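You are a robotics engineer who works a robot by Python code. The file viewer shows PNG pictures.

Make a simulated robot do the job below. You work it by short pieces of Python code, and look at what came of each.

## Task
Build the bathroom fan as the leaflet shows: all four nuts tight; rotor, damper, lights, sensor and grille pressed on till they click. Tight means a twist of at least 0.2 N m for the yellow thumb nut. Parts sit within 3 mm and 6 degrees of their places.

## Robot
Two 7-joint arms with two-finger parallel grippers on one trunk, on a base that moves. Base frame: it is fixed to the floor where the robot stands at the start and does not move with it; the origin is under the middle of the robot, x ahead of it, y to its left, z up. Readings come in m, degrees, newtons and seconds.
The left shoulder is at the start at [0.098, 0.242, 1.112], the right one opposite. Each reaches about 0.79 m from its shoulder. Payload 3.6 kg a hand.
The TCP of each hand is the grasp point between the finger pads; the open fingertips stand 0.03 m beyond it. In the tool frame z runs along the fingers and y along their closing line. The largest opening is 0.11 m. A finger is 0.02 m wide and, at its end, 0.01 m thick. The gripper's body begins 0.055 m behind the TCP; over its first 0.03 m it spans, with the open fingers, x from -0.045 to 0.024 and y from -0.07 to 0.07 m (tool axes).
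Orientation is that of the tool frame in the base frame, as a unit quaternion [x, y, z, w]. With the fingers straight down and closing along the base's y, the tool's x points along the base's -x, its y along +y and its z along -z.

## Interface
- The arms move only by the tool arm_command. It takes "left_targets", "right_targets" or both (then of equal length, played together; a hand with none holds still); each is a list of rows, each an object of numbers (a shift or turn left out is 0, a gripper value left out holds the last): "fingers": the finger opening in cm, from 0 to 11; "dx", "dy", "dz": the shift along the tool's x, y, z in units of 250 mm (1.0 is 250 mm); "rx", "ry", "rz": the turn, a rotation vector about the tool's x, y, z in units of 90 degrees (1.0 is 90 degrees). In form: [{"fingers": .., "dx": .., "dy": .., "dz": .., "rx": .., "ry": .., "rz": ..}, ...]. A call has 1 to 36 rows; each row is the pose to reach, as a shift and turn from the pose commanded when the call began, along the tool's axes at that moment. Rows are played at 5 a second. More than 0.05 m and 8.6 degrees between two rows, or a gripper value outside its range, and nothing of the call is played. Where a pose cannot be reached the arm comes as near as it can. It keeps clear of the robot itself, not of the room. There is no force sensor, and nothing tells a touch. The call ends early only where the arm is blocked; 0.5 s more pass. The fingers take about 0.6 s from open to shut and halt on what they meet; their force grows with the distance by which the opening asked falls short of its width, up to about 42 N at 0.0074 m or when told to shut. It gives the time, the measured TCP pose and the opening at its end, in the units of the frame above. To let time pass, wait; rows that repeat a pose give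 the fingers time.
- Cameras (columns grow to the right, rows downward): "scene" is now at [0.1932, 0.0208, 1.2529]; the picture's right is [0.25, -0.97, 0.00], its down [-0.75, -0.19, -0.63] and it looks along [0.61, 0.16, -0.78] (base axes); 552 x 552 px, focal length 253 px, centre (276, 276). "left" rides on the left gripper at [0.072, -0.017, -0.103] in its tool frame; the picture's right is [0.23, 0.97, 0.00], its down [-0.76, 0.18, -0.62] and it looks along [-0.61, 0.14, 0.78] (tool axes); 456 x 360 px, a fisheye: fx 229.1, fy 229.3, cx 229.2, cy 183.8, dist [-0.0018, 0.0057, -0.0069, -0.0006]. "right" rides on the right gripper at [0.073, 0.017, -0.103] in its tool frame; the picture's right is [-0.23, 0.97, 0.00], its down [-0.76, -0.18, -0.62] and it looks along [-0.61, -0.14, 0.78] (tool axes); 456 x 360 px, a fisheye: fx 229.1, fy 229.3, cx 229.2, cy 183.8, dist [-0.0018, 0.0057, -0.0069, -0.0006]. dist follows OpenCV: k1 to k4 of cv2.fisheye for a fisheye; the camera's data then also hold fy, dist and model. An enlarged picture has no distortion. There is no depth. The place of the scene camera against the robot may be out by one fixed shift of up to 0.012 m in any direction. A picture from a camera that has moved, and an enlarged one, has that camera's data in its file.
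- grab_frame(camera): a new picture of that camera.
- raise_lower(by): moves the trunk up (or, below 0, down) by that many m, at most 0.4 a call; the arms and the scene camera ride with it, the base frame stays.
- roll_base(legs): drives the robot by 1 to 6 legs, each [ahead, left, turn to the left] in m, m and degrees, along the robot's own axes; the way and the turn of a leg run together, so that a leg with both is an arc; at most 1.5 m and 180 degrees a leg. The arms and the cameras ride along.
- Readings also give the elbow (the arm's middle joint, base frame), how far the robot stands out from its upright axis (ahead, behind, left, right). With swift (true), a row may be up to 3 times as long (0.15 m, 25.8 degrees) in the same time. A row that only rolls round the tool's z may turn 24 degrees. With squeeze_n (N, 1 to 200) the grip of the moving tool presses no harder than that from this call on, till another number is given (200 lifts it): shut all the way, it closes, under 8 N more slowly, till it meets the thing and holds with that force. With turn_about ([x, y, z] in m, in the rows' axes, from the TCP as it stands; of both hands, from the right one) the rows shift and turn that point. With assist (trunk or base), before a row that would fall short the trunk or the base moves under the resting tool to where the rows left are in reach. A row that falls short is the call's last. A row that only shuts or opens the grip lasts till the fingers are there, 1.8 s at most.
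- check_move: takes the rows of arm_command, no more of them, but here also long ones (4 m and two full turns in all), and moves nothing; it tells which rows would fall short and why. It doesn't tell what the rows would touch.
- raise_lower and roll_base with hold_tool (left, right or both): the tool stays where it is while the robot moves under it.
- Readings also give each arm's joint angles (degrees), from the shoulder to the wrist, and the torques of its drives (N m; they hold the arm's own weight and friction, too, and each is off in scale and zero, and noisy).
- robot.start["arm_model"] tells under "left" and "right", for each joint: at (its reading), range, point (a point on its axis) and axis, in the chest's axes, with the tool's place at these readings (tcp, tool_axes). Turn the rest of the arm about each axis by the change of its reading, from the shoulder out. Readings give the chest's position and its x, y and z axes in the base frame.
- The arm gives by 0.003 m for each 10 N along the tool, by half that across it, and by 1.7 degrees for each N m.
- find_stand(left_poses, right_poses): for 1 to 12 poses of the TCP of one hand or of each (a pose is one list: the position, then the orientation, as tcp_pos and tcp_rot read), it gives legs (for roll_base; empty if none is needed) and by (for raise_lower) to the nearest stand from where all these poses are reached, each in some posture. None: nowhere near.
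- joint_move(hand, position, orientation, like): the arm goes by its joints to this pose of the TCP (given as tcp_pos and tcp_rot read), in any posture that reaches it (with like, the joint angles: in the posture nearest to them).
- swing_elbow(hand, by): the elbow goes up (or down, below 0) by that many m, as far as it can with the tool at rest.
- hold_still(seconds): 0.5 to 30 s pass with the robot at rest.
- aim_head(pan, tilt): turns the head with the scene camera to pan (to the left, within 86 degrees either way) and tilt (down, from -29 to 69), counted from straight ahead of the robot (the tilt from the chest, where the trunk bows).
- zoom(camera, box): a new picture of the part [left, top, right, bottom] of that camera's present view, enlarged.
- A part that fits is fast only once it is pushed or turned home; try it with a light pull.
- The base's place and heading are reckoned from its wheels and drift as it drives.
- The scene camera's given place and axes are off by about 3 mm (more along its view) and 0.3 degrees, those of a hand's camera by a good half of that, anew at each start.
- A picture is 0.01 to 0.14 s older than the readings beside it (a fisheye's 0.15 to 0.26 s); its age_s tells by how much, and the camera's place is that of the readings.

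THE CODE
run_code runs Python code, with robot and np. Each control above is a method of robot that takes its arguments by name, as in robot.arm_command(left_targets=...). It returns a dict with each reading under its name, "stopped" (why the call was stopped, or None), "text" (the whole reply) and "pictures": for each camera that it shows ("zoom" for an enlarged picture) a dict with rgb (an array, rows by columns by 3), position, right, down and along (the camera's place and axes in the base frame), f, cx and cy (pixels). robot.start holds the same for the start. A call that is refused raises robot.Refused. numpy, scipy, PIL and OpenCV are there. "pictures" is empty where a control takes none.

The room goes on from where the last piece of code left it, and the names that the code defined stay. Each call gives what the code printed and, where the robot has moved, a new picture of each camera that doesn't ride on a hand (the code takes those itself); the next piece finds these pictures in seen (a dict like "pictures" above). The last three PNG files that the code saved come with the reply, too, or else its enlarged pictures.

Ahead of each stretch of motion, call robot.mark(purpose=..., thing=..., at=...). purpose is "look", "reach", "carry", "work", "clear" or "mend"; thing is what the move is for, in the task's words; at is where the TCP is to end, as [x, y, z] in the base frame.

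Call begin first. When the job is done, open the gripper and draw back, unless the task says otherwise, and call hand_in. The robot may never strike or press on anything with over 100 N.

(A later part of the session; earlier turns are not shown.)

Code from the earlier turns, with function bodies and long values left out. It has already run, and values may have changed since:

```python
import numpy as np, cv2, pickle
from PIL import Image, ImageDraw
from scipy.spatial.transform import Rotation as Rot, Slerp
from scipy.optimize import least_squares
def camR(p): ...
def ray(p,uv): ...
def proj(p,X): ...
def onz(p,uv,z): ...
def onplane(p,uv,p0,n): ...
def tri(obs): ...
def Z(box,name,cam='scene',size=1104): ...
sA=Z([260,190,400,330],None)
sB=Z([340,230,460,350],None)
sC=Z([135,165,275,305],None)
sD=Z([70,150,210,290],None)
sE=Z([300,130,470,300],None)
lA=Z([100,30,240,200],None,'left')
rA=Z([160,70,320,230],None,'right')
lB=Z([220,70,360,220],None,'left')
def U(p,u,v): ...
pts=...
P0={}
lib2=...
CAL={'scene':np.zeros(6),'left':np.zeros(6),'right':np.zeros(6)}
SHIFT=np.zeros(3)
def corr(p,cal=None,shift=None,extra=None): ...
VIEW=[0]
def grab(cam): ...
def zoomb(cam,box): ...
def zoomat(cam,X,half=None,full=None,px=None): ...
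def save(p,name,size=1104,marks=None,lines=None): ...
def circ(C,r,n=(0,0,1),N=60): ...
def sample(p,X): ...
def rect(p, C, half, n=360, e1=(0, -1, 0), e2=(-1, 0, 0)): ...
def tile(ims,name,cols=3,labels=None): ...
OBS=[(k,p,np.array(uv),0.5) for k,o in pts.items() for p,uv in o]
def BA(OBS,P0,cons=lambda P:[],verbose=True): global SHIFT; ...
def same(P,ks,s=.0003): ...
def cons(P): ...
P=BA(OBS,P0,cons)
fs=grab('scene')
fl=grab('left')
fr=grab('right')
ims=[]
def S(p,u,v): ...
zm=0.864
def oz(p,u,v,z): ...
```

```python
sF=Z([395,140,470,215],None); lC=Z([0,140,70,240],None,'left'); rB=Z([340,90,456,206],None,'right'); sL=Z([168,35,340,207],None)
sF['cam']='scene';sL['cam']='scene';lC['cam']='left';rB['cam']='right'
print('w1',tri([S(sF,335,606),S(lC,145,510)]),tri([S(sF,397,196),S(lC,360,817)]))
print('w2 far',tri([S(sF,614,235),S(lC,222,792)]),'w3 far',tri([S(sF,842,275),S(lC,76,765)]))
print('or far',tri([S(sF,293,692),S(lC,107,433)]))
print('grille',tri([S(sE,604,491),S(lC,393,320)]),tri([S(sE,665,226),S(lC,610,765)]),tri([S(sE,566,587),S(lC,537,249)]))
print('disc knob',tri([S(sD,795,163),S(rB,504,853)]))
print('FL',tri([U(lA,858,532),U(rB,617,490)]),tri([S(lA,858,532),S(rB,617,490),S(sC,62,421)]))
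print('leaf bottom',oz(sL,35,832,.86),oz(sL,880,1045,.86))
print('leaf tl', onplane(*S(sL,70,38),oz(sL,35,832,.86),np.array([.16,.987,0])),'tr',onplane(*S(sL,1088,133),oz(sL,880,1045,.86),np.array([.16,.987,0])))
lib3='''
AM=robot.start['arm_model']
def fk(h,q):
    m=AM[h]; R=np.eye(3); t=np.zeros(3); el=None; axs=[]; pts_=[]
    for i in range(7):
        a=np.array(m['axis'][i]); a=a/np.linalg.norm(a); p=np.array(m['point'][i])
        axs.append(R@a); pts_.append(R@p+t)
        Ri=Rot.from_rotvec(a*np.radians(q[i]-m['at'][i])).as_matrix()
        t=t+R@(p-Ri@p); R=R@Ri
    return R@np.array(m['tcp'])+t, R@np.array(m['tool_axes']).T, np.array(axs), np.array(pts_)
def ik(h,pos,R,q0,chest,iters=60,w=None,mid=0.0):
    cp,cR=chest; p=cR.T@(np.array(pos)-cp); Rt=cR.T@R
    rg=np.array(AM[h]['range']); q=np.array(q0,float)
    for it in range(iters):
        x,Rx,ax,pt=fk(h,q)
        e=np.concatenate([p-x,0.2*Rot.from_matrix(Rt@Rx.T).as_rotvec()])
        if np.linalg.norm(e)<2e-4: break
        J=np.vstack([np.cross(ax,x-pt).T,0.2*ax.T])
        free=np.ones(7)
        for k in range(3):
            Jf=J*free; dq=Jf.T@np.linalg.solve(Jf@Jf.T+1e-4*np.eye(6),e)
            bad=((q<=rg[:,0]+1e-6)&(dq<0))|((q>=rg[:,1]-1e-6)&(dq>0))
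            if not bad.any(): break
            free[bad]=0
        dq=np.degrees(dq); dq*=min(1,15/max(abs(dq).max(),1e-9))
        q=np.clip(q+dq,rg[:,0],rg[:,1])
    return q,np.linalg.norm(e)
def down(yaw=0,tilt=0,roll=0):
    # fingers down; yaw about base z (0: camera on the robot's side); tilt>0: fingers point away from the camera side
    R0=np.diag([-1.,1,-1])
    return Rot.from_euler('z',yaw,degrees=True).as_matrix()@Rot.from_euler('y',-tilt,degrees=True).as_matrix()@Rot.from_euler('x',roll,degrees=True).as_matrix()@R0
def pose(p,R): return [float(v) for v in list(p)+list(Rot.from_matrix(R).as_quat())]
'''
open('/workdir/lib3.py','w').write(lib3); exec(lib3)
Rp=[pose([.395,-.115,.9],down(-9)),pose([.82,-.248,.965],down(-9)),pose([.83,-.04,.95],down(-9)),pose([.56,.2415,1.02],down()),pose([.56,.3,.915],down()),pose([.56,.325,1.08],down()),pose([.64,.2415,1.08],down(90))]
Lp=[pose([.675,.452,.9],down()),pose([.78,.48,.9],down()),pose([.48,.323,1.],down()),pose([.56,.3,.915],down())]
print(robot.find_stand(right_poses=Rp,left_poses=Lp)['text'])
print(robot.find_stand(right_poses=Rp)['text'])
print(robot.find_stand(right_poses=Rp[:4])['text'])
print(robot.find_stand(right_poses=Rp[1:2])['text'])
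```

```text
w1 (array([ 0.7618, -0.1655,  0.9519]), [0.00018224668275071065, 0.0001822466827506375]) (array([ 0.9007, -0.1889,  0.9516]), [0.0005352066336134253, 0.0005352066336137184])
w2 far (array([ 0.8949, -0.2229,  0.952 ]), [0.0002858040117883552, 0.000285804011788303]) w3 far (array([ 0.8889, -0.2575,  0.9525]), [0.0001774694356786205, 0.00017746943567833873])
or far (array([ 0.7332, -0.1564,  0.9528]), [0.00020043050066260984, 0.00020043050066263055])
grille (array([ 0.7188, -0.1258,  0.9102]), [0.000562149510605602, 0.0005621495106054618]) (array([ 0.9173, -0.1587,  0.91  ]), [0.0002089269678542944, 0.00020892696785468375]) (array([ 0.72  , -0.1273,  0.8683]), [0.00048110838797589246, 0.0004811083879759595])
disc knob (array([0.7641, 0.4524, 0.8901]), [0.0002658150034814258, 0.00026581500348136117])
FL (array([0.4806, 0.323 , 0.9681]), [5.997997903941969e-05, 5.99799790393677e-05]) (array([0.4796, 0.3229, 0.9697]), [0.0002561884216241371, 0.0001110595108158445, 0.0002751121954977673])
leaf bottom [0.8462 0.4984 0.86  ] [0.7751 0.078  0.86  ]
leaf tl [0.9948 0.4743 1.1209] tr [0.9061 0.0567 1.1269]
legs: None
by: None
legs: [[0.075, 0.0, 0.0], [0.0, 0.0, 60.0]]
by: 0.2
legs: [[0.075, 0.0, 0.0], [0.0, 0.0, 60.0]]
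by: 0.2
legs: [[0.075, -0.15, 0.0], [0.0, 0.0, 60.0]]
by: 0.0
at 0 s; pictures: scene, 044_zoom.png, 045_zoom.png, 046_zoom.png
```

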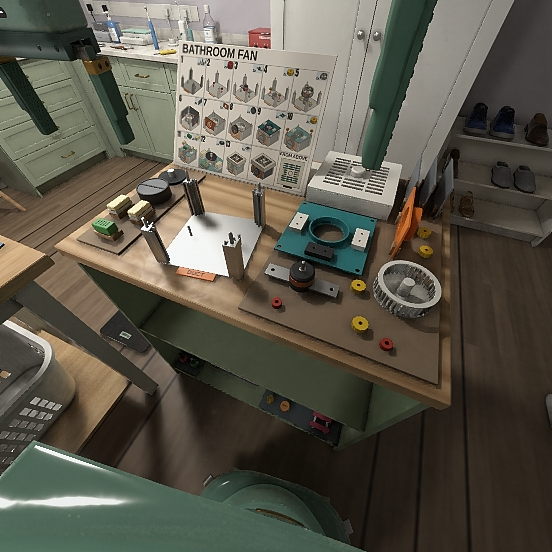

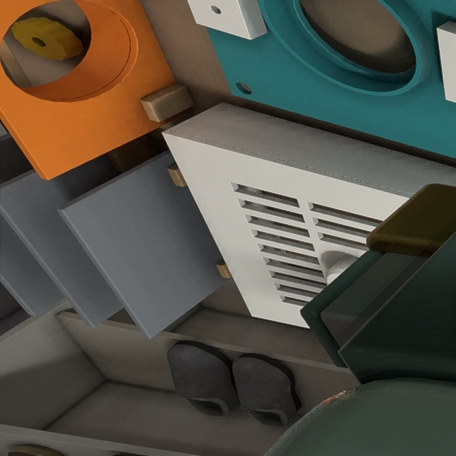

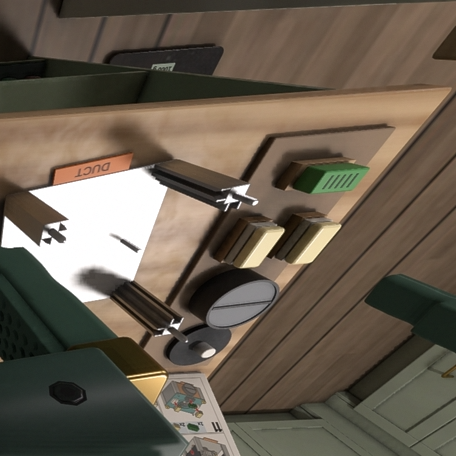

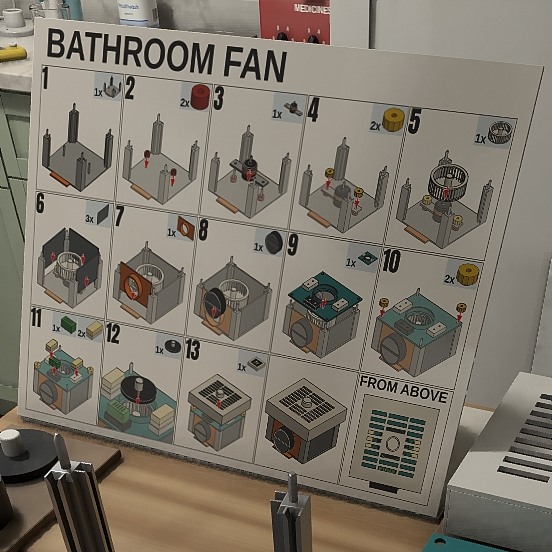

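```python
z=Z([0,0,150,150],'a.png')
st=robot.start
CH=(np.array(st['chest position']),np.array(st['chest axes']).T)
print(CH[1])
q0=np.array(st['left_joint angles'])
x,R,_,pt=fk('left',q0); print(CH[0]+CH[1]@x, CH[1]@R)
rng=np.random.default_rng(0)
rg=np.array(AM['left']['range'])
for nm,p,yaw in [('red1',[.427,.07,.9],0),('red2',[.395,-.115,.9],0),('rotor',[.506,-.146,.92],0),('studL',[.56,.3,.92],0),('studR',[.56,.184,.92],0),('high',[.56,.24,1.05],0)]:
    q,e=ik('left',p,down(yaw),q0,CH); print(nm,np.round(q),round(e,4),CH[0]+CH[1]@fk('left',q)[3][3])
    sols=[]
    for i in range(40):
        q,e=ik('left',p,down(yaw),rng.uniform(rg[:,0],rg[:,1]),CH,100)
        if e<1e-3: sols.append(q)
    for sg in (-1,1):
        ss=[q for q in sols if q[5]*sg>0]
        ss.sort(key=lambda q:-np.min(np.minimum(q-rg[:,0],rg[:,1]-q)[:6]))
        for q in ss[:2]: print('   ',np.round(q),CH[0]+CH[1]@fk('left',q)[3][3])
```

```text
[[ 0.9758  0.      0.2188]
 [ 0.      1.      0.0001]
 [-0.2188 -0.0001  0.9758]]
[0.4774 0.3444 1.1326] [[-1.0001 -0.0032 -0.0004]
 [-0.0032  1.     -0.0013]
 [ 0.0004 -0.0013 -1.0001]]
red1 [ 113.   25. -106.  115.  121.  -90.  115.] 0.0 [0.3894 0.3485 1.1596]
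    [ 136.   13. -131.  115.  128.  -59.   97.] [0.3669 0.292  1.2659]
    [  73.   21.  -62.  115.  136. -155.  149.] [0.3669 0.3288 0.9751]
    [ 100.   27.  -91.  115. -127.  108. -126.] [0.3898 0.357  1.0986]
    [  87.   26.  -78.  115. -144.  126. -137.] [0.3834 0.352  1.0411]
red2 [ 114.   -9. -105.   90.  127.  -87.  122.] 0.0001 [0.3972 0.1644 1.1662]
    [  99.   -7.  -91.   90.  122. -109.  133.] [0.4039 0.1744 1.0923]
    [  84.   -9.  -77.   90.  121. -133.  144.] [0.3892 0.1665 1.0225]
    [  98.   -7.  -89.   90. -131.  111. -119.] [0.4035 0.1744 1.0867]
    [ 116.  -10. -106.   90. -102.   86. -109.] [0.3957 0.1627 1.172 ]
rotor [ 110.  -19. -103.   53.  135.  -99.  101.] 0.0001 [0.3831 0.1143 1.1416]
    [ 103.  -18.  -92.   53.  126. -108.  106.] [0.3861 0.1176 1.1146]
    [  84.  -23.  -58.   53.  104. -138.  118.] [0.3666 0.0973 1.0382]
    [ 104.  -18.  -93.   53. -121.  107. -143.] [0.386  0.1174 1.1171]
    [  99.  -18.  -85.   53. -134.  114. -147.] [0.3855 0.117  1.0972]
studL [ 109.   50.  -99.   90.  126. -103.   72.] 0.0001 [0.321  0.4621 1.1306]
    [  88.   48.  -68.   90.  124. -125.   83.] [0.3213 0.4572 1.0636]
    [ 110.   50. -102.   90.  127. -102.   71.] [0.3211 0.4614 1.1362]
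    [ 109.   50. -100.   90. -117.  102. -172.] [0.3211 0.4617 1.1334]
    [ 109.   50. -100.   90. -117.  102. -172.] [0.321  0.4618 1.1333]
studR [ 110.   35. -101.   90.  127. -100.   85.] 0.0 [0.3684 0.3989 1.1399]
    [  92.   35.  -75.   90.  124. -123.   96.] [0.3679 0.3967 1.0698]
    [ 114.   34. -107.   90.  128.  -95.   82.] [0.3681 0.3956 1.1568]
    [ 118.   33. -113.   90. -104.   91. -154.] [0.3675 0.3906 1.1736]
    [  96.   35.  -80.   90. -135.  118. -166.] [0.3682 0.3992 1.0838]
high [ 125.   40. -101.   86.  146. -117.   84.] 0.0001 [0.3376 0.4221 1.2049]
    [ 115.   41.  -86.   86.  146. -130.   93.] [0.3474 0.4235 1.17  ]
    [ 110.   40.  -77.   86.  147. -138.  100.] [0.3531 0.421  1.1495]
    [ 133.   39. -112.   86. -102.  108. -172.] [0.33   0.4157 1.2323]
    [ 107.   40.  -73.   86. -143.  142.  172.] [0.3554 0.4193 1.1411]
at 0 s; pictures: a.png
```

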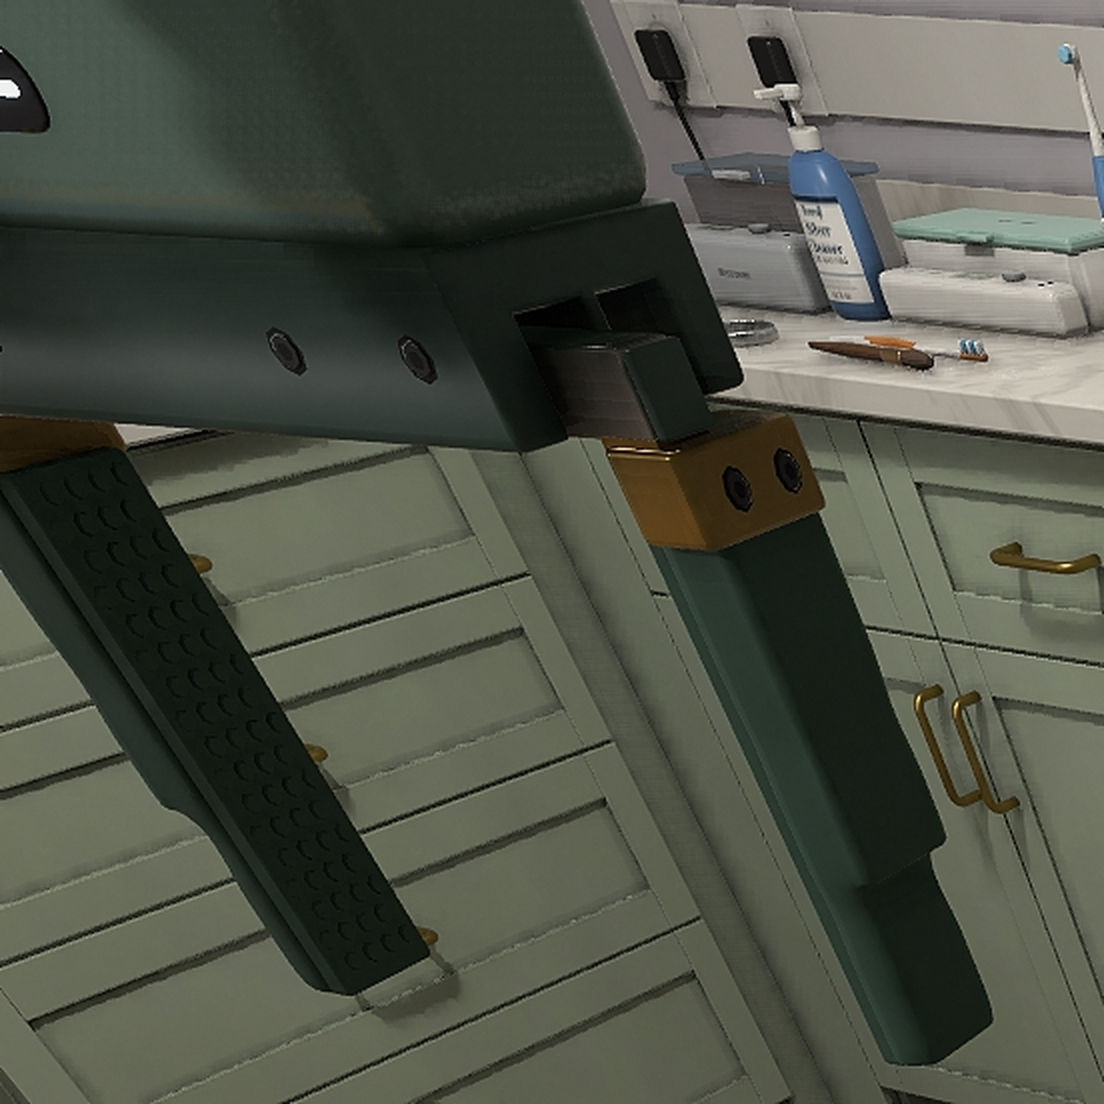

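```python
lib4='''
STATE={}
def upd(r):
    for k,v in r.items():
        if k not in ('pictures','text','arm_model'): STATE[k]=v
def meas(h):
    return np.array(STATE[h+'_tcp_pos']),Rot.from_quat(STATE[h+'_tcp_rot']).as_matrix()
CMD={}
def rows_of(h,poses):
    p0,R0,_=CMD[h]; rows=[]
    for p,R,g in poses:
        d=R0.T@(np.array(p)-p0)/.25; rv=np.degrees(Rot.from_matrix(R0.T@R).as_rotvec())/90
        row=dict(dx=d[0],dy=d[1],dz=d[2],rx=rv[0],ry=rv[1],rz=rv[2])
        if g is not None: row['fingers']=float(np.clip(g*100,0,11))
        rows.append({k:float(v) for k,v in row.items()})
    return rows
def chk(h,poses):
    return robot.check_move(**{h+'_targets':rows_of(h,[(p,R,None) for p,R in poses])})['text']
'''
open('/workdir/lib4.py','w').write(lib4); exec(lib4)
upd(robot.start)
for h in ('left','right'):
    p,R=meas(h); CMD[h]=(p,R,.11)
for uv in [(56,82),(0,110),(0,86),(0,142)]:
    print(uv,onz(corr(fr),uv,0),onz(corr(fr),uv,.8))
print('base front',[onz(corr(fs),(262,472),z) for z in (.1,.2,.3)], [onz(corr(fr),(205,17),z) for z in (.1,.2,.3)])
print('cabinet',onz(corr(fs),(338,449),0),onz(corr(fs),(178,376),0),onz(corr(fr),(205,49),0))
print(chk('right',[([.42,-.36,1.15],down(0))]))
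print(chk('left',[([.427,.07,1.0],down(0)),([.427,.07,.9],down(0)),([.56,.3,1.04],down()),([.56,.3,.9],down()),([.418,-.072,1.0],down()),([.418,-.072,.9],down())]))
print(chk('left',[([.395,-.115,1.0],down(0)),([.395,-.115,.9],down(0))]))
print(chk('left',[([.506,-.146,1.0],down(0)),([.506,-.146,.92],down(0))]))
z=Z([0,40,150,190],'a.png','right'); z=Z([150,340,400,552],'b.png')
```

```text
(56, 82) [ 0.1659 -1.2268  0.    ] [ 0.2294 -0.5077  0.8   ]
(0, 110) [ 0.0514 -2.0228  0.    ] [ 0.1848 -0.8181  0.8   ]
(0, 86) [-0.1231 -1.8703  0.    ] [ 0.1167 -0.7586  0.8   ]
(0, 142) [ 0.2991 -2.2959  0.    ] [ 0.2813 -0.9246  0.8   ]
base front [array([0.2044, 0.062 , 0.1   ]), array([0.2032, 0.058 , 0.2   ]), array([0.2021, 0.0539, 0.3   ])] [array([ 0.1756, -0.1467,  0.1   ]), array([ 0.1834, -0.1386,  0.2   ]), array([ 0.1912, -0.1304,  0.3   ])]
cabinet [ 0.3522 -0.2157  0.    ] [0.4592 0.5575 0.    ] [ 0.3462 -0.2007  0.    ]
right hand would fall short: row 1 (row 1: joint 1, 7 at its end (1 is at the shoulder); short by 0.086 m and 0.0 degrees; another posture of the arm reaches the last pose; with assist the robot looks for a place from which the rows are in reach)
every row is in reach
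left hand would fall short: row 1 (row 1: the arm would meet the other arm; short by 0.018 m and 0.0 degrees; another posture of the arm reaches the last pose; with assist the robot looks for a place from which the rows are in reach)
every row is in reach
at 0 s; pictures: scene, a.png, b.png
```

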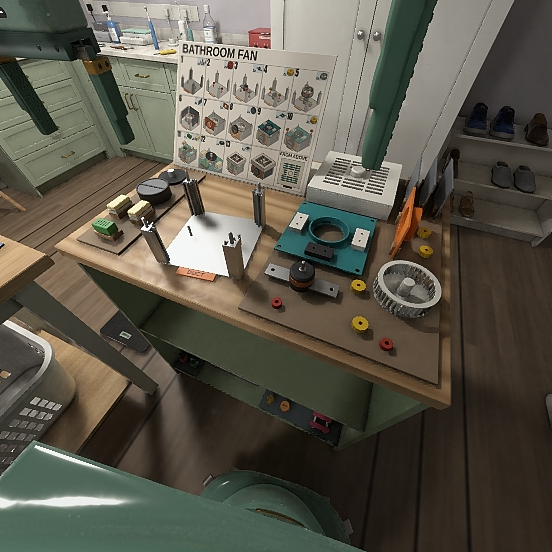

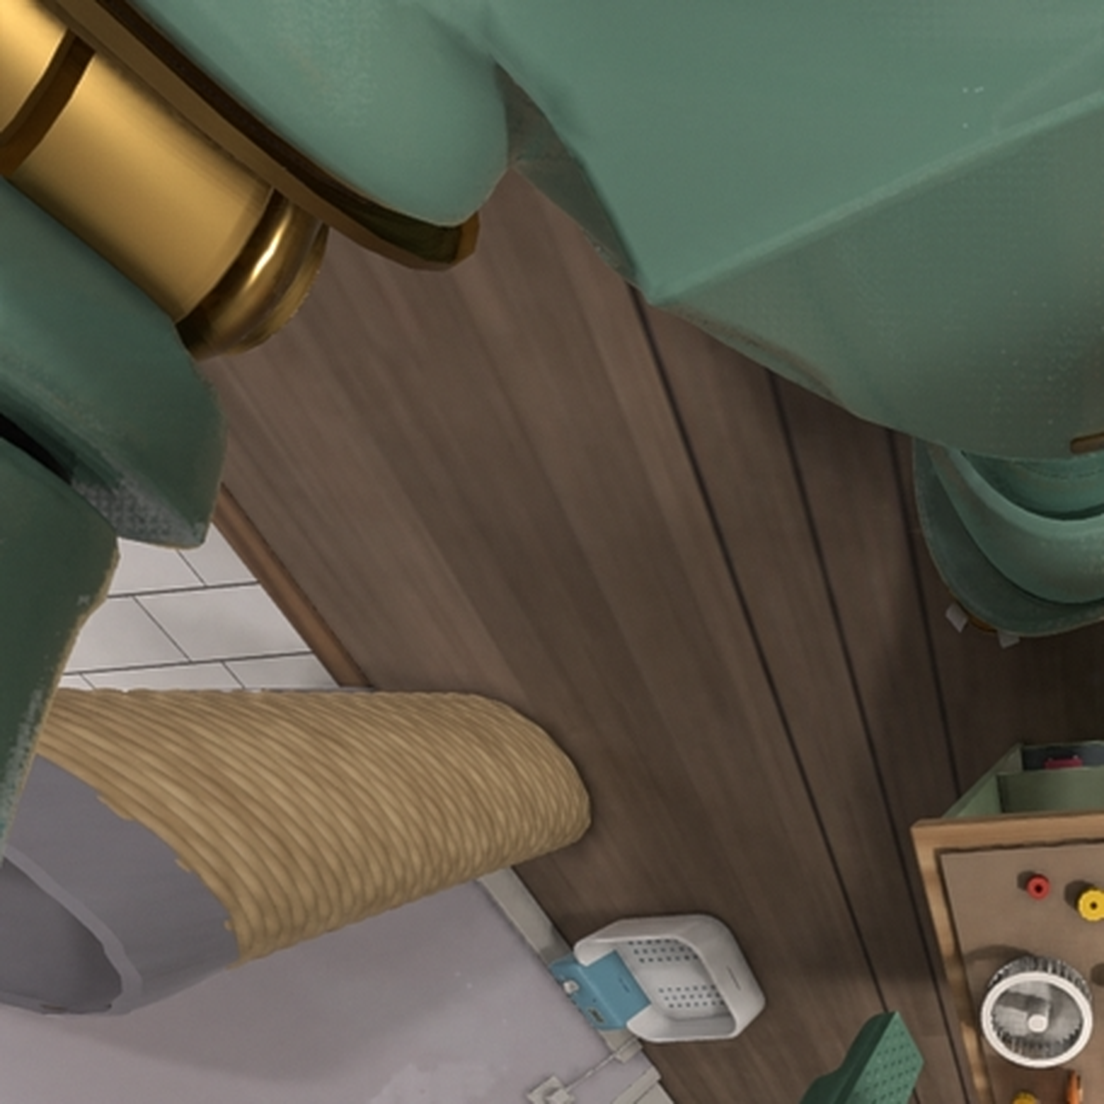

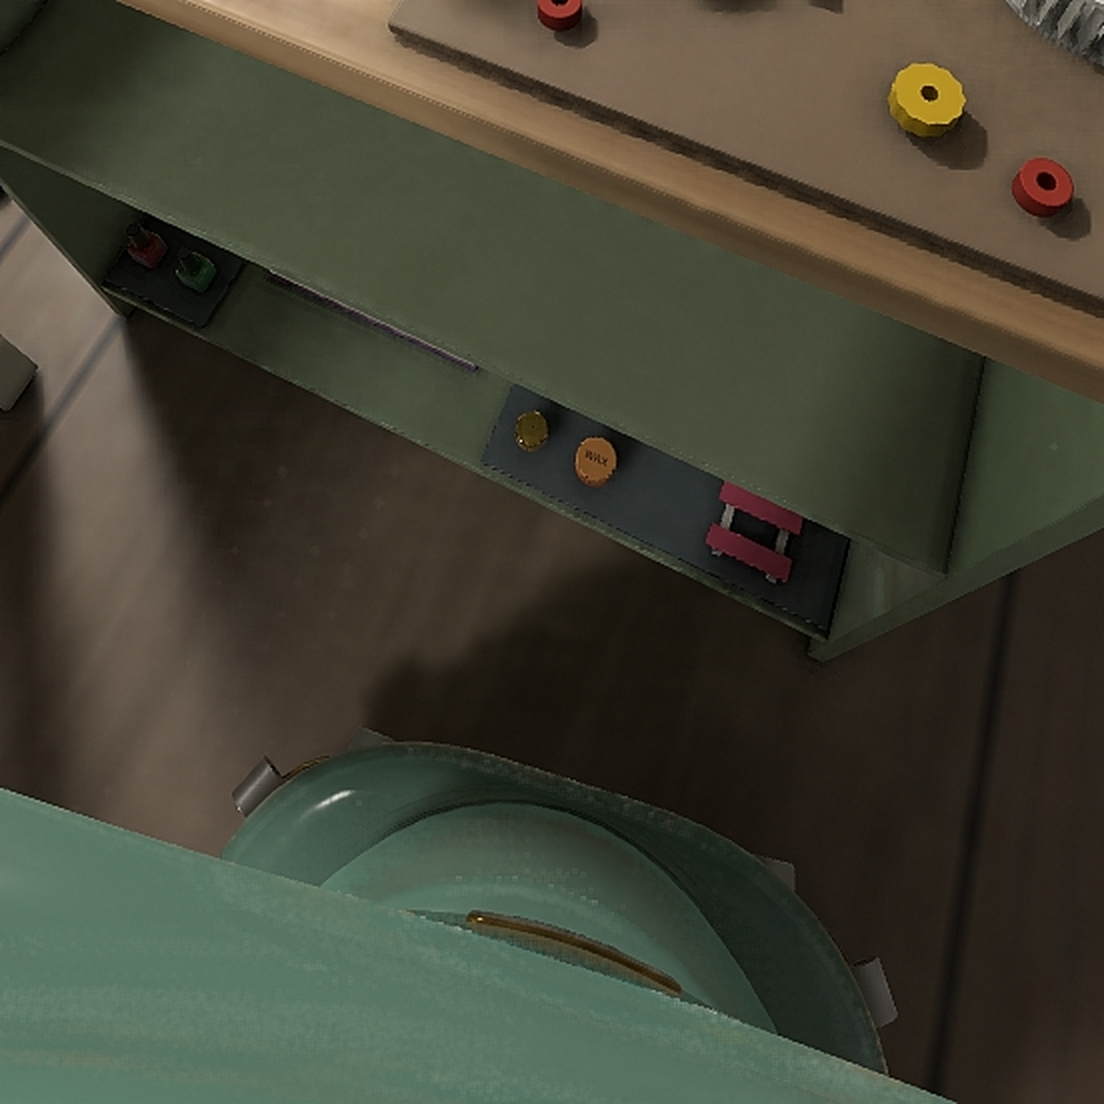

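```python
lib5='''
def dense(h,wps,blend=.05,start=None):
    p0,R0,g0=start or CMD[h]
    Ps=[np.array(p0,float)];Rs=[R0];Gs=[g0]
    for w in wps:
        Ps.append(np.array(w[0],float)); Rs.append(w[1] if len(w)>1 and w[1] is not None else Rs[-1]); Gs.append(w[2] if len(w)>2 and w[2] is not None else Gs[-1])
    n=len(Ps)-1; L=[np.linalg.norm(Ps[i+1]-Ps[i]) for i in range(n)]
    bl=[0]+[min(blend if np.isscalar(blend) else blend[i-1],L[i-1]*(.5 if i>1 else .8),L[i]*(.5 if i<n-1 else .8)) for i in range(1,n)]+[0]
    def lin(i,s): return Ps[i]+(Ps[i+1]-Ps[i])*s
    out=[]
    for i in range(n):
        rv=Rot.from_matrix(Rs[i].T@Rs[i+1]).as_rotvec()
        for s in np.linspace(0,1,101)[(1 if i else 0):]:
            p=lin(i,s); d0=s*L[i]; d1=(1-s)*L[i]
            for j,d,sg in ((i,d0,1),(i+1,d1,-1)):
                if bl[j]>1e-6 and d<bl[j]:
                    a=Ps[j]-(Ps[j]-Ps[j-1])/L[j-1]*bl[j]; b=Ps[j]+(Ps[j+1]-Ps[j])/L[j]*bl[j]; t=.5+.5*sg*d/bl[j]
                    p=(1-t)**2*a+2*t*(1-t)*Ps[j]+t*t*b
            out.append((p,Rs[i]@Rot.from_rotvec(rv*s).as_matrix(),Gs[i]+(Gs[i+1]-Gs[i])*s))
    return out
def plan(h,wps,v=.2,w=38,blend=.05,acc=.35,start=None,vg=.12):
    D=dense(h,wps,blend,start)
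    c=np.array([max(np.linalg.norm(D[i+1][0]-D[i][0])/v,np.degrees(Rot.from_matrix(D[i][1].T@D[i+1][1]).magnitude())/w,abs(D[i+1][2]-D[i][2])/vg,1e-9) for i in range(len(D)-1)])
    S_=np.concatenate([[0],np.cumsum(c)]); T=S_[-1]
    ta=min(v/acc,T); N=max(1,int(np.ceil((T+ta)/.2))); Tt=N*.2; ta=min(ta,Tt/2); vv=T/(Tt-ta)
    res=[]
    for k in range(1,N+1):
        t=k*.2
        s=.5*vv*t*t/ta if t<ta else (T-.5*vv*(Tt-t)**2/ta if t>Tt-ta else vv*(t-ta/2))
        s=min(s,T); i=min(np.searchsorted(S_,s,side='right')-1,len(c)-1); a=(s-S_[i])/c[i]
        R=D[i][1]@Rot.from_rotvec(a*Rot.from_matrix(D[i][1].T@D[i+1][1]).as_rotvec()).as_matrix()
        res.append((D[i][0]+a*(D[i+1][0]-D[i][0]),R,D[i][2]+a*(D[i+1][2]-D[i][2])))
    res[-1]=D[-1]
    return res
def dev(h):
    p,R=meas(h); return (p-CMD[h][0])*1000,np.degrees(Rot.from_matrix(R@CMD[h][1].T).as_rotvec())
def show(h):
    d,a=dev(h)
    print(h,'t',STATE['time'],'tcp',meas(h)[0],'dev mm',np.round(d,1),'deg',np.round(a,2),'gap',STATE[h+'_finger_gap'],'\\n    q',STATE[h+'_joint angles'],'tq',STATE[h+'_joint torques'])
def play(quiet=False,**kw):
    hs=[h for h in ('left','right') if h in kw]; seq={h:list(kw.pop(h)) for h in hs}
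    N=max(len(s) for s in seq.values())
    for h in hs: seq[h]+= [seq[h][-1]]*(N-len(seq[h]))
    for i in range(0,N,36):
        r=robot.arm_command(**{h+'_targets':rows_of(h,seq[h][i:i+36]) for h in hs},**kw)
        upd(r); VIEW[0]+=1
        if r['stopped'] or 'short' in r['text']:
            print('STOPPED',r['text']); raise RuntimeError('stopped')
        for h in hs: CMD[h]=seq[h][i:i+36][-1]
    if not quiet:
        for h in hs: show(h)
    return r
def go(h,wps,play_kw={},**k): return play(**{h:plan(h,wps,**k)},**play_kw)
def test(h,seq):
    s=seq if len(seq)<=36 else seq[::-2][::-1]
    return robot.check_move(**{h+'_targets':rows_of(h,s)})['text']
def grip(h,g,n=1,**kw):
    p,R,_=CMD[h]; return play(**{h:[(p,R,g)]*n},**kw)
def mark(purpose,thing,at): robot.mark(purpose=purpose,thing=thing,at=[float(round(a,4)) for a in at])
def V(*a): return np.array(a,float)
def up(z): return V(0,0,z)
'''
open('/workdir/lib5.py','w').write(lib5); exec(lib5)
for yaw in (-20,-35,-50):
    print(yaw,test('right',plan('right',[([.42,-.36,1.13],down(yaw))])))
sl=plan('left',[(P['red1']*[1,1,0]+up(1.05),down(0),.06),(P['red1']*[1,1,0]+up(.955),None,.045)],blend=.08)
print(len(sl),test('left',sl))
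for s in sl: print(s[0],s[2])
```

```text
-20 every row is in reach
-35 every row is in reach
-50 every row is in reach
12 every row is in reach
[0.4768 0.3362 1.1296] 0.1087940483664926
[0.4731 0.3165 1.1237] 0.1051761934659704
[0.467  0.2837 1.1139] 0.09917104655626009
[0.46   0.2461 1.1027] 0.09227989436478924
[0.453  0.2085 1.0914] 0.08538874217331838
[0.446  0.1709 1.0802] 0.07849758998184753
[0.439  0.1333 1.0687] 0.07157360582553007
[0.4327 0.0995 1.0491] 0.06372967319510883
[0.4286 0.0771 1.0168] 0.05562327301709343
[0.4273 0.0702 0.9829] 0.04943738153343888
[0.4272 0.0699 0.962 ] 0.046101804466955006
[0.4272 0.0699 0.955 ] 0.045
at 0 s; pictures: scene
```

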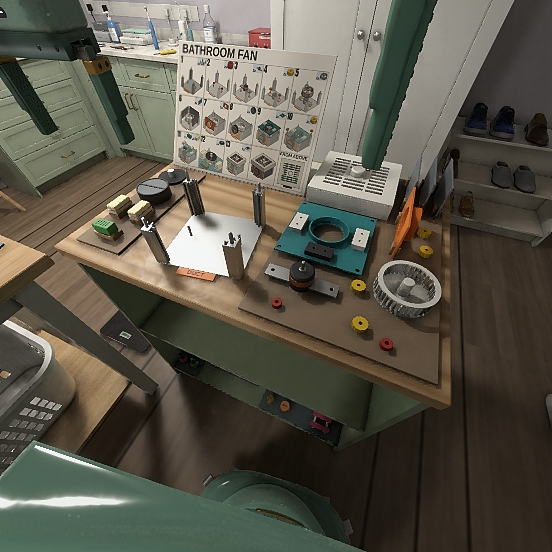

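```python
lib6='''
from scipy.ndimage import gaussian_filter1d, map_coordinates
def fitcircle(p,C,r,search=.0015,e1=(0,-1,0),e2=(-1,0,0),sign=0,fixr=False,arc=None,coarse=.003):
    e1=np.array(e1,float); e2=np.array(e2,float); C=np.array(C,float)
    half=r+search+coarse+.001; res=max(half/180,.00004); n=int(2*half/res)
    im=cv2.GaussianBlur(rect(p,C,half,n,e1,e2).astype(np.float32),(0,0),.00012/res); res=2*half/n
    im=np.sqrt(np.maximum(im,0)+4)
    th=np.radians(np.linspace(*arc,72)) if arc else np.linspace(0,2*np.pi,72,endpoint=False)
    u=np.stack([np.cos(th),np.sin(th)],1)
    gx=cv2.Sobel(im,cv2.CV_32F,1,0); gy=cv2.Sobel(im,cv2.CV_32F,0,1)
    def G(xy,uu):
        cc=[(xy[...,1]+half)/res-.5,(xy[...,0]+half)/res-.5]
        g=np.stack([map_coordinates(gx[...,k],cc,order=1)*uu[...,0]+map_coordinates(gy[...,k],cc,order=1)*uu[...,1] for k in range(3)],-1)
        m=np.linalg.norm(g,axis=-1)
        return m if sign==0 else m*(np.sign(g.sum(-1))==sign)
    c=np.zeros(2)
    if coarse>0:
        t=np.arange(-coarse,coarse+1e-9,max(.00015,coarse/20)); cs=np.stack(np.meshgrid(t,t),-1).reshape(-1,2)
        best=-1
        for rr in ([r] if fixr else r+np.linspace(-search,search,7)):
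            sc=np.sqrt(G(cs[:,None,:]+rr*u[None],u[None])).mean(1)
            if sc.max()>best: best=sc.max(); c=cs[sc.argmax()]; r1=rr
        r=r1; search=.0005
    for it in range(2):
        rs=r+np.linspace(-search,search,61)
        g=G(c+rs[None,:,None]*u[:,None,:],u[:,None,:]); k=g.argmax(1); E=c+rs[k][:,None]*u
        w=np.sqrt(np.minimum(g.max(1)/(np.median(g.max(1))+1e-9),1))
        f=lambda x:(np.linalg.norm(E-x[:2],axis=1)-(r if fixr else x[2]))*w*1e4
        s=least_squares(f,[c[0],c[1],r],loss='cauchy',f_scale=.7,x_scale=1e-4); c=s.x[:2]
        if not fixr: r=s.x[2]
        search=min(search,.0004)
    X=C+c[0]*e1+c[1]*e2
    return X,r,float(np.median(abs(s.fun))/10)
def vis(p,X,r,half=None,n=220,e1=(0,-1,0),e2=(-1,0,0),pred=None):
    half=half or r*1.5+.002
    im=rect(p,X,half,n,e1,e2).astype(float); im=(255*(im/max(np.percentile(im,99),1)).clip(0,1)**.8).astype(np.uint8)
    for t in np.linspace(0,2*np.pi,16,endpoint=False):
        im[int(n/2+r/half*n/2*np.sin(t)),int(n/2+r/half*n/2*np.cos(t))]=(255,0,255)
    im[n//2-3:n//2+4,n//2]=(0,255,0); im[n//2,n//2-3:n//2+4]=(0,255,0)
    return im
def inview(full,X,m=12):
    c=corr(full); uv=proj(c,X); H,W=full['rgb'].shape[:2]
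    return m<uv[0]<W-m and m<uv[1]<H-m and (np.array(X)-c['position'])@c['along']>0
CAND={}
def survey(cam,names,out='a.png',coarse=.003,cols=5):
    full=grab(cam); ims=[]; lab=[]
    for k in names:
        if not inview(full,P[k]): continue
        r,sg=LM[k]
        z=zoomat(cam,P[k],half=max(r*1.6+coarse+.003,.012),full=full)
        X,rr,q=fitcircle(z,P[k],r,search=.0004,sign=sg,coarse=coarse)
        CAND[(cam,k)]=(k,z,proj(corr(z),X),X)
        ims.append(vis(z,X,rr)); d=(X-P[k])*1000
        lab.append('%s %s r%.2f q%.2f\\n%.1f %.1f'%(cam[0],k,rr*1000,q,d[0],d[1]))
    if out: tile(ims,out,cols,lab)
    return ims,lab
'''
open('/workdir/lib6.py','w').write(lib6); exec(lib6)
P['BR']=V(.640,.1608,.9696)
P['FL']=V(.4796,.3229,.9696)
LM={'red1':(.0037,1),'red2':(.0037,1),'nutA':(.0033,1),'nutB':(.0033,1),'nutC':(.0033,1),'nutD':(.0033,1),'motL':(.004,1),'motR':(.004,1),
    'covFR':(.0045,0),'covFL':(.0045,0),'covBR':(.0045,0),'covBL':(.0045,0),'sockL1':(.0025,1),'sockL2':(.0025,1),'sockR1':(.0025,1),'sockR2':(.0025,1),'sockS1':(.0025,1),'sockS2':(.0025,1),
    'studLtop':(.002,0),'studRtop':(.002,0),'FL':(.002,0),'BR':(.002,0)}
for c,o in (('scene','a.png'),('left','b.png'),('right','c.png')): survey(c,LM,o)
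```

```text
at 0 s; pictures: a.png, b.png, c.png
```

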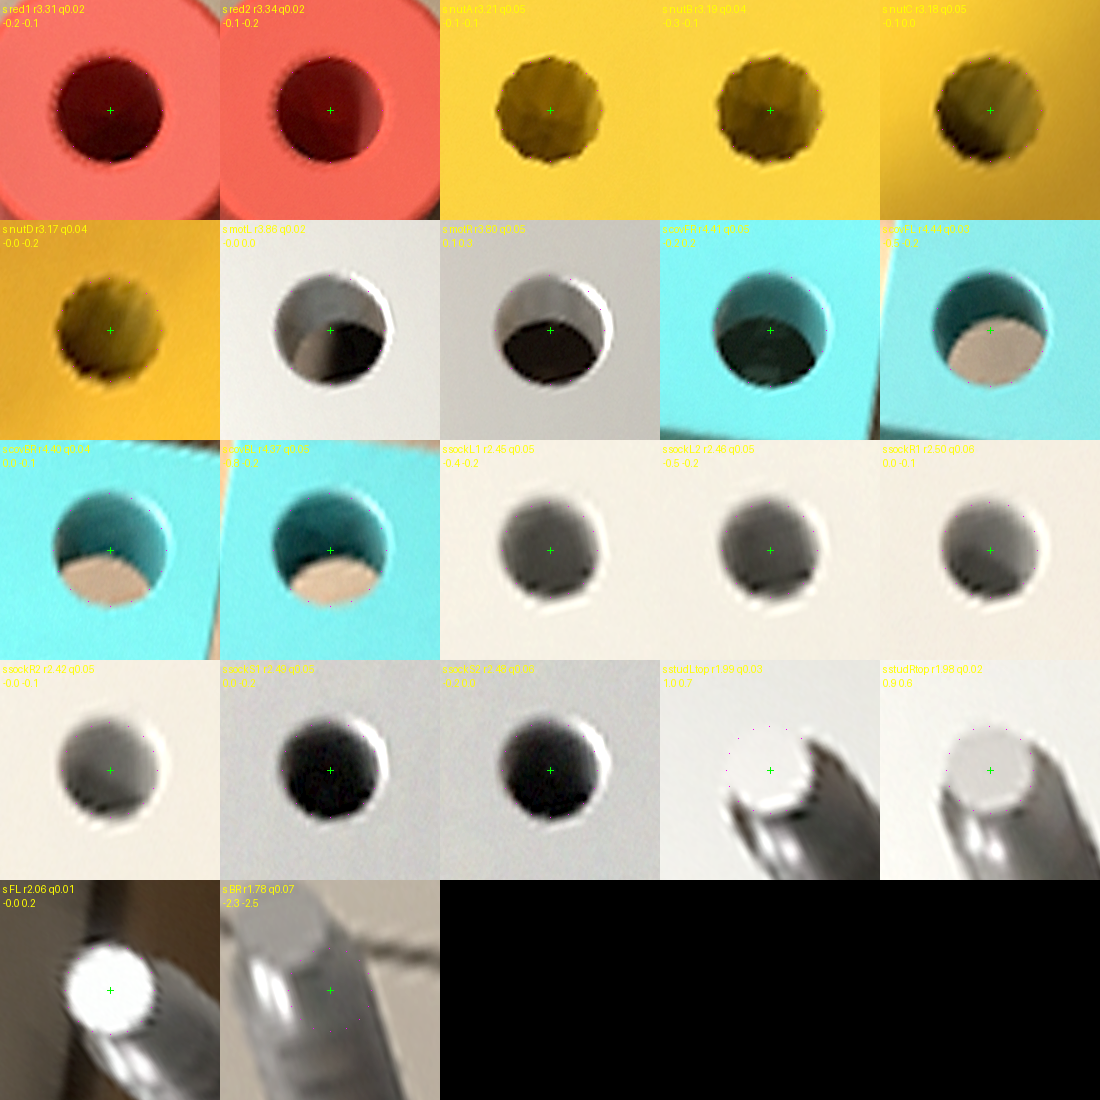

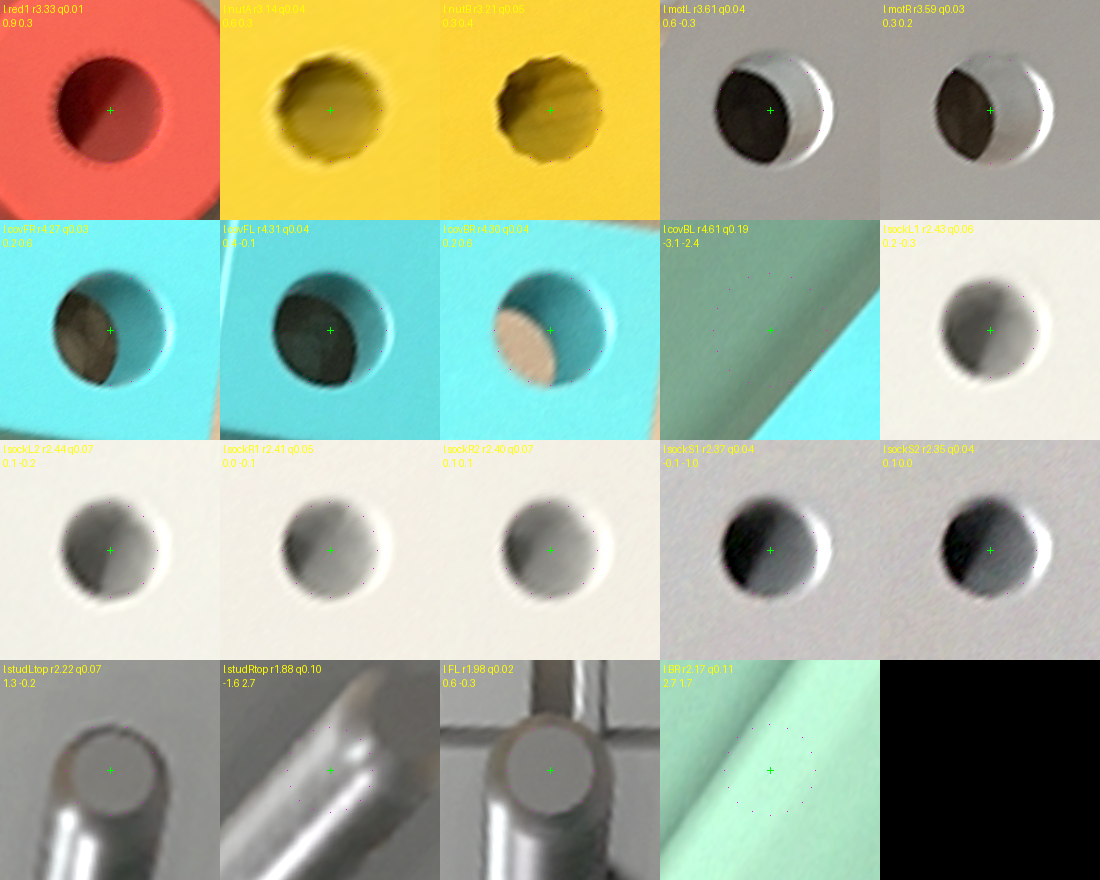

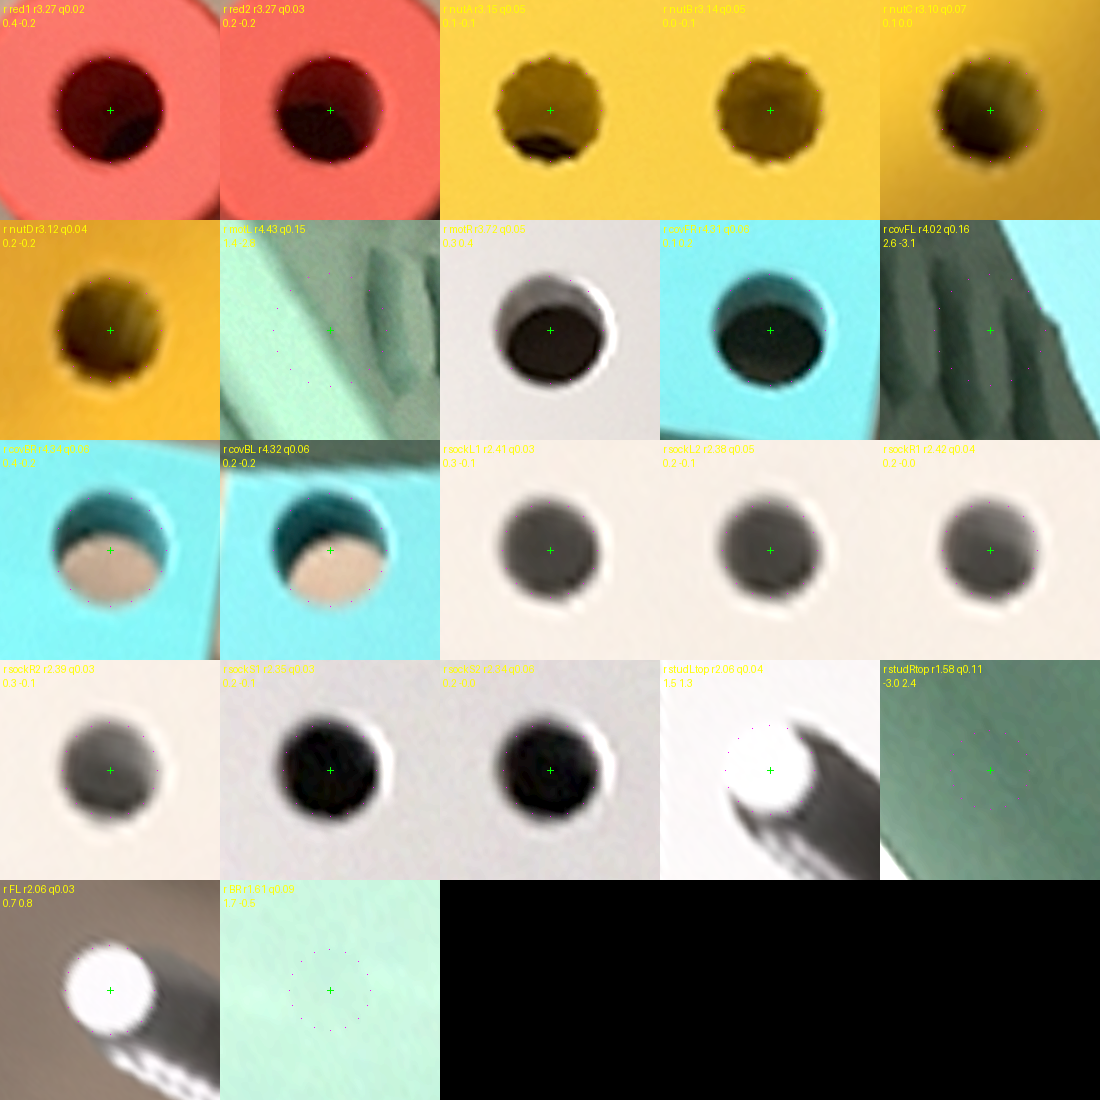

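```python
lib7='''
OB=[]; VP={}; VX={}
def addob(k,z,uv,s=.00008):
    o,d=ray(z,uv); R=camR(z); VP.setdefault(z['view'],(z['cam'],R,np.array(z['position'])))
    OB[:]=[b for b in OB if not (b[0]==k and b[1]==z['view'])]
    OB.append((k,z['view'],R.T@d,s))
def accept(cam,names,s=.00008):
    for k in names:
        _,z,uv,X=CAND.pop((cam,k)); addob(k,z,uv,s)
_corr0=corr if '_corr0' not in globals() else _corr0
def corr(p,cal=None,shift=None,extra=None):
    return _corr0(p,cal,shift,VX.get(p.get('view')) if extra is None else extra)
SV=[np.radians(.03),.0002]
CONS=[]
def solve(verbose=True,free=None):
    global SHIFT
    from scipy.sparse import lil_matrix
    names=sorted(set(o[0] for o in OB)); views=sorted(set(o[1] for o in OB)); cams=['scene','left','right']
    ni={n:i for i,n in enumerate(names)}; vi={v:i for i,v in enumerate(views)}
    oi=np.array([ni[o[0]] for o in OB]); ov=np.array([vi[o[1]] for o in OB]); od=np.array([o[2] for o in OB]); os_=np.array([o[3] for o in OB])
    vc=np.array([cams.index(VP[v][0]) for v in views]); vR=np.array([VP[v][1] for v in views]); vt=np.array([VP[v][2] for v in views])
    a=np.cross(od,[0,1,0]); a/=np.linalg.norm(a,axis=1)[:,None]; b=np.cross(od,a)
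    nv=len(views); P00=np.array([P[n] for n in names])
    def unpack(x): return x[:18].reshape(3,6),x[18:21],x[21:21+6*nv].reshape(nv,6),x[21+6*nv:].reshape(-1,3)
    def f(x):
        cal,sh,ex,X=unpack(x)
        R=Rot.from_rotvec(ex[:,:3]).as_matrix()@vR@Rot.from_rotvec(cal[vc,:3]).as_matrix()
        t=vt+np.einsum('nij,nj->ni',vR,cal[vc,3:])+ex[:,3:]+(vc==0)[:,None]*sh
        c=np.einsum('nji,nj->ni',R[ov],X[oi]-t[ov]); sg=np.hypot(os_,np.linalg.norm(c,axis=1)*2e-4)
        Pd=dict(P); Pd.update({n:X[i] for n,i in ni.items()})
        r=[(c*a).sum(1)/sg,(c*b).sum(1)/sg,cal[0,:3]/np.radians(.3),cal[0,3:]/.003,sh/.007,(cal[1:,:3]/np.radians(.17)).ravel(),(cal[1:,3:]/.0017).ravel(),(ex[:,:3]/SV[0]).ravel(),(ex[:,3:]/SV[1]).ravel(),((X-P00)/.03).ravel()]
        for cf in CONS: r.append(np.array(cf(Pd),float))
        return np.concatenate(r)
    x0=np.concatenate([CAL[c] for c in cams]+[SHIFT]+[VX.get(v,np.zeros(6)) for v in views]+[P00.ravel()])
    s=least_squares(f,x0,x_scale=1e-3,loss='soft_l1',f_scale=2.5,max_nfev=25)
    cal,sh,ex,X=unpack(s.x); SHIFT=sh
    for i,c in enumerate(cams): CAL[c]=cal[i]
    for v,i in vi.items(): VX[v]=ex[i]
    for n,i in ni.items(): P[n]=X[i]
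    sd=np.sqrt(np.diag(np.linalg.pinv(s.jac.T@s.jac))); csd,_,_,Xsd=unpack(sd)
    N=len(OB); e=np.hypot(s.fun[:N],s.fun[N:2*N])
    if verbose:
        for i,c in enumerate(cams): print(c,np.round(np.degrees(cal[i,:3]),3),np.round(cal[i,3:]*1000,2),'sd',np.round(np.degrees(csd[i,:3]),2),np.round(csd[i,3:]*1000,1))
        print('shift',np.round(sh*1000,2),'rms',round(float(np.sqrt(np.mean(e**2)/2)),2),'bad',[(OB[i][0],OB[i][1],round(e[i],1)) for i in np.where(e>4)[0]])
        print('views',{v:(np.round(np.degrees(ex[i,:3]),2).tolist(),np.round(ex[i,3:]*1000,1).tolist()) for v,i in vi.items() if v[1]>=VIEW[0]-3})
    return {n:Xsd[i] for n,i in ni.items()}
'''
open('/workdir/lib7.py','w').write(lib7); exec(lib7)
bad={'scene':['BR'],'left':['covBL','BR','studRtop'],'right':['motL','covFL','studRtop','BR']}
for c in bad:
    accept(c,[k for (cc,k) in list(CAND) if cc==c and k not in bad[c]])
CAND.clear()
CONS[:]=[lambda P: same(P,['red1','red2'],.0001)+same(P,['nutA','nutB','nutC','nutD'],.0001)+same(P,['motL','motR'])+same(P,['covFR','covBR','covBL','covFL'],.0001)+same(P,['sockL1','sockL2','sockR1','sockR2','sockS1','sockS2'],.0001)+same(P,['studLtop','studRtop'],.0001)]
sd=solve()
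for k in sd: print(k,P[k],np.round(sd[k]*1000,1))
mark('reach','red spacer',P['red1']*[1,1,0]+up(.955))
sr=plan('right',[([.42,-.36,1.13],down(-30))])
sl=plan('left',[(P['red1']*[1,1,0]+up(1.05),down(0),.06),(P['red1']*[1,1,0]+up(.955),None,.045)],blend=.08)
r=play(left=sl,right=sr); print(r['text'])
p=grab('left'); save(p,'a.png',900)
```

```text
scene [0.01  0.367 0.102] [0.85 0.75 0.15] sd [0.08 0.1  0.1 ] [2.8 2.8 2.8]
left [ 0.04  -0.027  0.001] [ 0.03 -0.02  0.15] sd [0.08 0.1  0.1 ] [1.5 1.3 1.3]
right [-0.097  0.184 -0.001] [ 0.21  0.12 -0.2 ] sd [0.09 0.11 0.1 ] [1.6 1.3 1.3]
shift [-1.41 -5.35 -3.25] rms 0.13 bad []
views {('left', 0): ([-0.0, 0.0, -0.0], [0.0, 0.0, -0.0]), ('right', 0): ([0.0, -0.0, 0.0], [0.0, 0.0, 0.0]), ('scene', 0): ([-0.0, -0.0, -0.0], [-0.0, -0.0, -0.0])}
FL [0.4799 0.3228 0.9715] [1.5 1.6 2.1]
covBL [0.7173 0.0706 0.8836] [2.6 1.5 2.5]
covBR [ 0.6909 -0.0886  0.8836] [2.5 2.  2.5]
covFL [0.5581 0.097  0.8836] [1.8 1.3 2.5]
covFR [ 0.5317 -0.0622  0.8836] [1.8 1.8 2.5]
motL [0.4955 0.0948 0.8818] [1.6 1.3 2.5]
motR [ 0.4767 -0.0192  0.8818] [1.6 1.6 2.5]
nutA [ 0.4183 -0.0717  0.8838] [1.4 1.7 2.5]
nutB [ 0.4964 -0.0657  0.8838] [1.6 1.8 2.5]
nutC [ 0.622  -0.1967  0.8838] [2.3 2.4 2.5]
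nutD [ 0.683  -0.2008  0.8838] [2.6 2.5 2.5]
red1 [0.428  0.0703 0.8798] [1.4 1.3 2.5]
red2 [ 0.3953 -0.1139  0.8798] [1.4 1.9 2.5]
sockL1 [0.6238 0.073  0.8956] [2.1 1.4 2.4]
sockL2 [0.6474 0.0691 0.8956] [2.2 1.4 2.4]
sockR1 [ 0.6016 -0.0606  0.8956] [2.1 1.8 2.4]
sockR2 [ 0.6252 -0.0646  0.8956] [2.2 1.8 2.4]
sockS1 [0.5597 0.027  0.8956] [1.8 1.5 2.4]
sockS2 [0.5557 0.0035 0.8956] [1.8 1.5 2.4]
studLtop [0.5606 0.2995 0.8965] [1.9 1.6 2.5]
studRtop [0.5598 0.1839 0.8965] [1.9 1.3 2.5]
left t 3.5 tcp [0.4279 0.0716 0.9573] dev mm [-0.1  1.3  2.3] deg [0.   0.11 0.  ] gap 0.0451 
    q [121.8, 25.6, -104.6, 114.9, 131.1, -92.7, 113.2] tq [14.26, 0.99, 6.94, -2.89, 0.11, 0.19, -0.07]
right t 3.5 tcp [ 0.4191 -0.3592  1.1317] dev mm [-0.9  0.8  1.7] deg [-0.11  0.03  0.2 ] gap 0.1101 
    q [150.1, 67.4, -107.6, 108.1, -119.6, 141.4, -162.8] tq [9.07, -7.6, 4.83, -2.53, 0.05, -0.01, -0.02]
time: 3.5
left_tcp_pos: [0.4279, 0.0716, 0.9573]
left_tcp_rot: [0.0, 1.0, 0.0, -0.001]
left_finger_gap: 0.0451
left_joint angles: [121.8, 25.6, -104.6, 114.9, 131.1, -92.7, 113.2]
left_joint torques: [14.26, 0.99, 6.94, -2.89, 0.11, 0.19, -0.07]
left_elbow: [0.3769, 0.3487, 1.202]
right_tcp_pos: [0.4191, -0.3592, 1.1317]
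right_tcp_rot: [0.257, 0.966, -0.001, 0.0]
right_finger_gap: 0.1101
right_joint angles: [150.1, 67.4, -107.6, 108.1, -119.6, 141.4, -162.8]
right_joint torques: [9.07, -7.6, 4.83, -2.53, 0.05, -0.01, -0.02]
right_elbow: [0.2021, -0.5186, 1.2165]
left joints allow a turn about the tool's z of: [330.0, -100.0]
right joints allow a turn about the tool's z of: [350.0, -10.0]
trunk travel left (down, up): [-0.229, 0.534]
robot x, y, heading: [0.001, 0.003, 0.1]
stands out: [0.485, 0.27, 0.415, 0.59]
chest position: [0.0796, 0.0003, 1.1162]
chest axes: [[0.9758, 0.0, -0.2184], [0.0, 1.0, 0.0001], [0.2184, -0.0001, 0.9758]]
head pan, tilt: [14.3, 50.8]
at 4 s; pictures: scene, a.png
```

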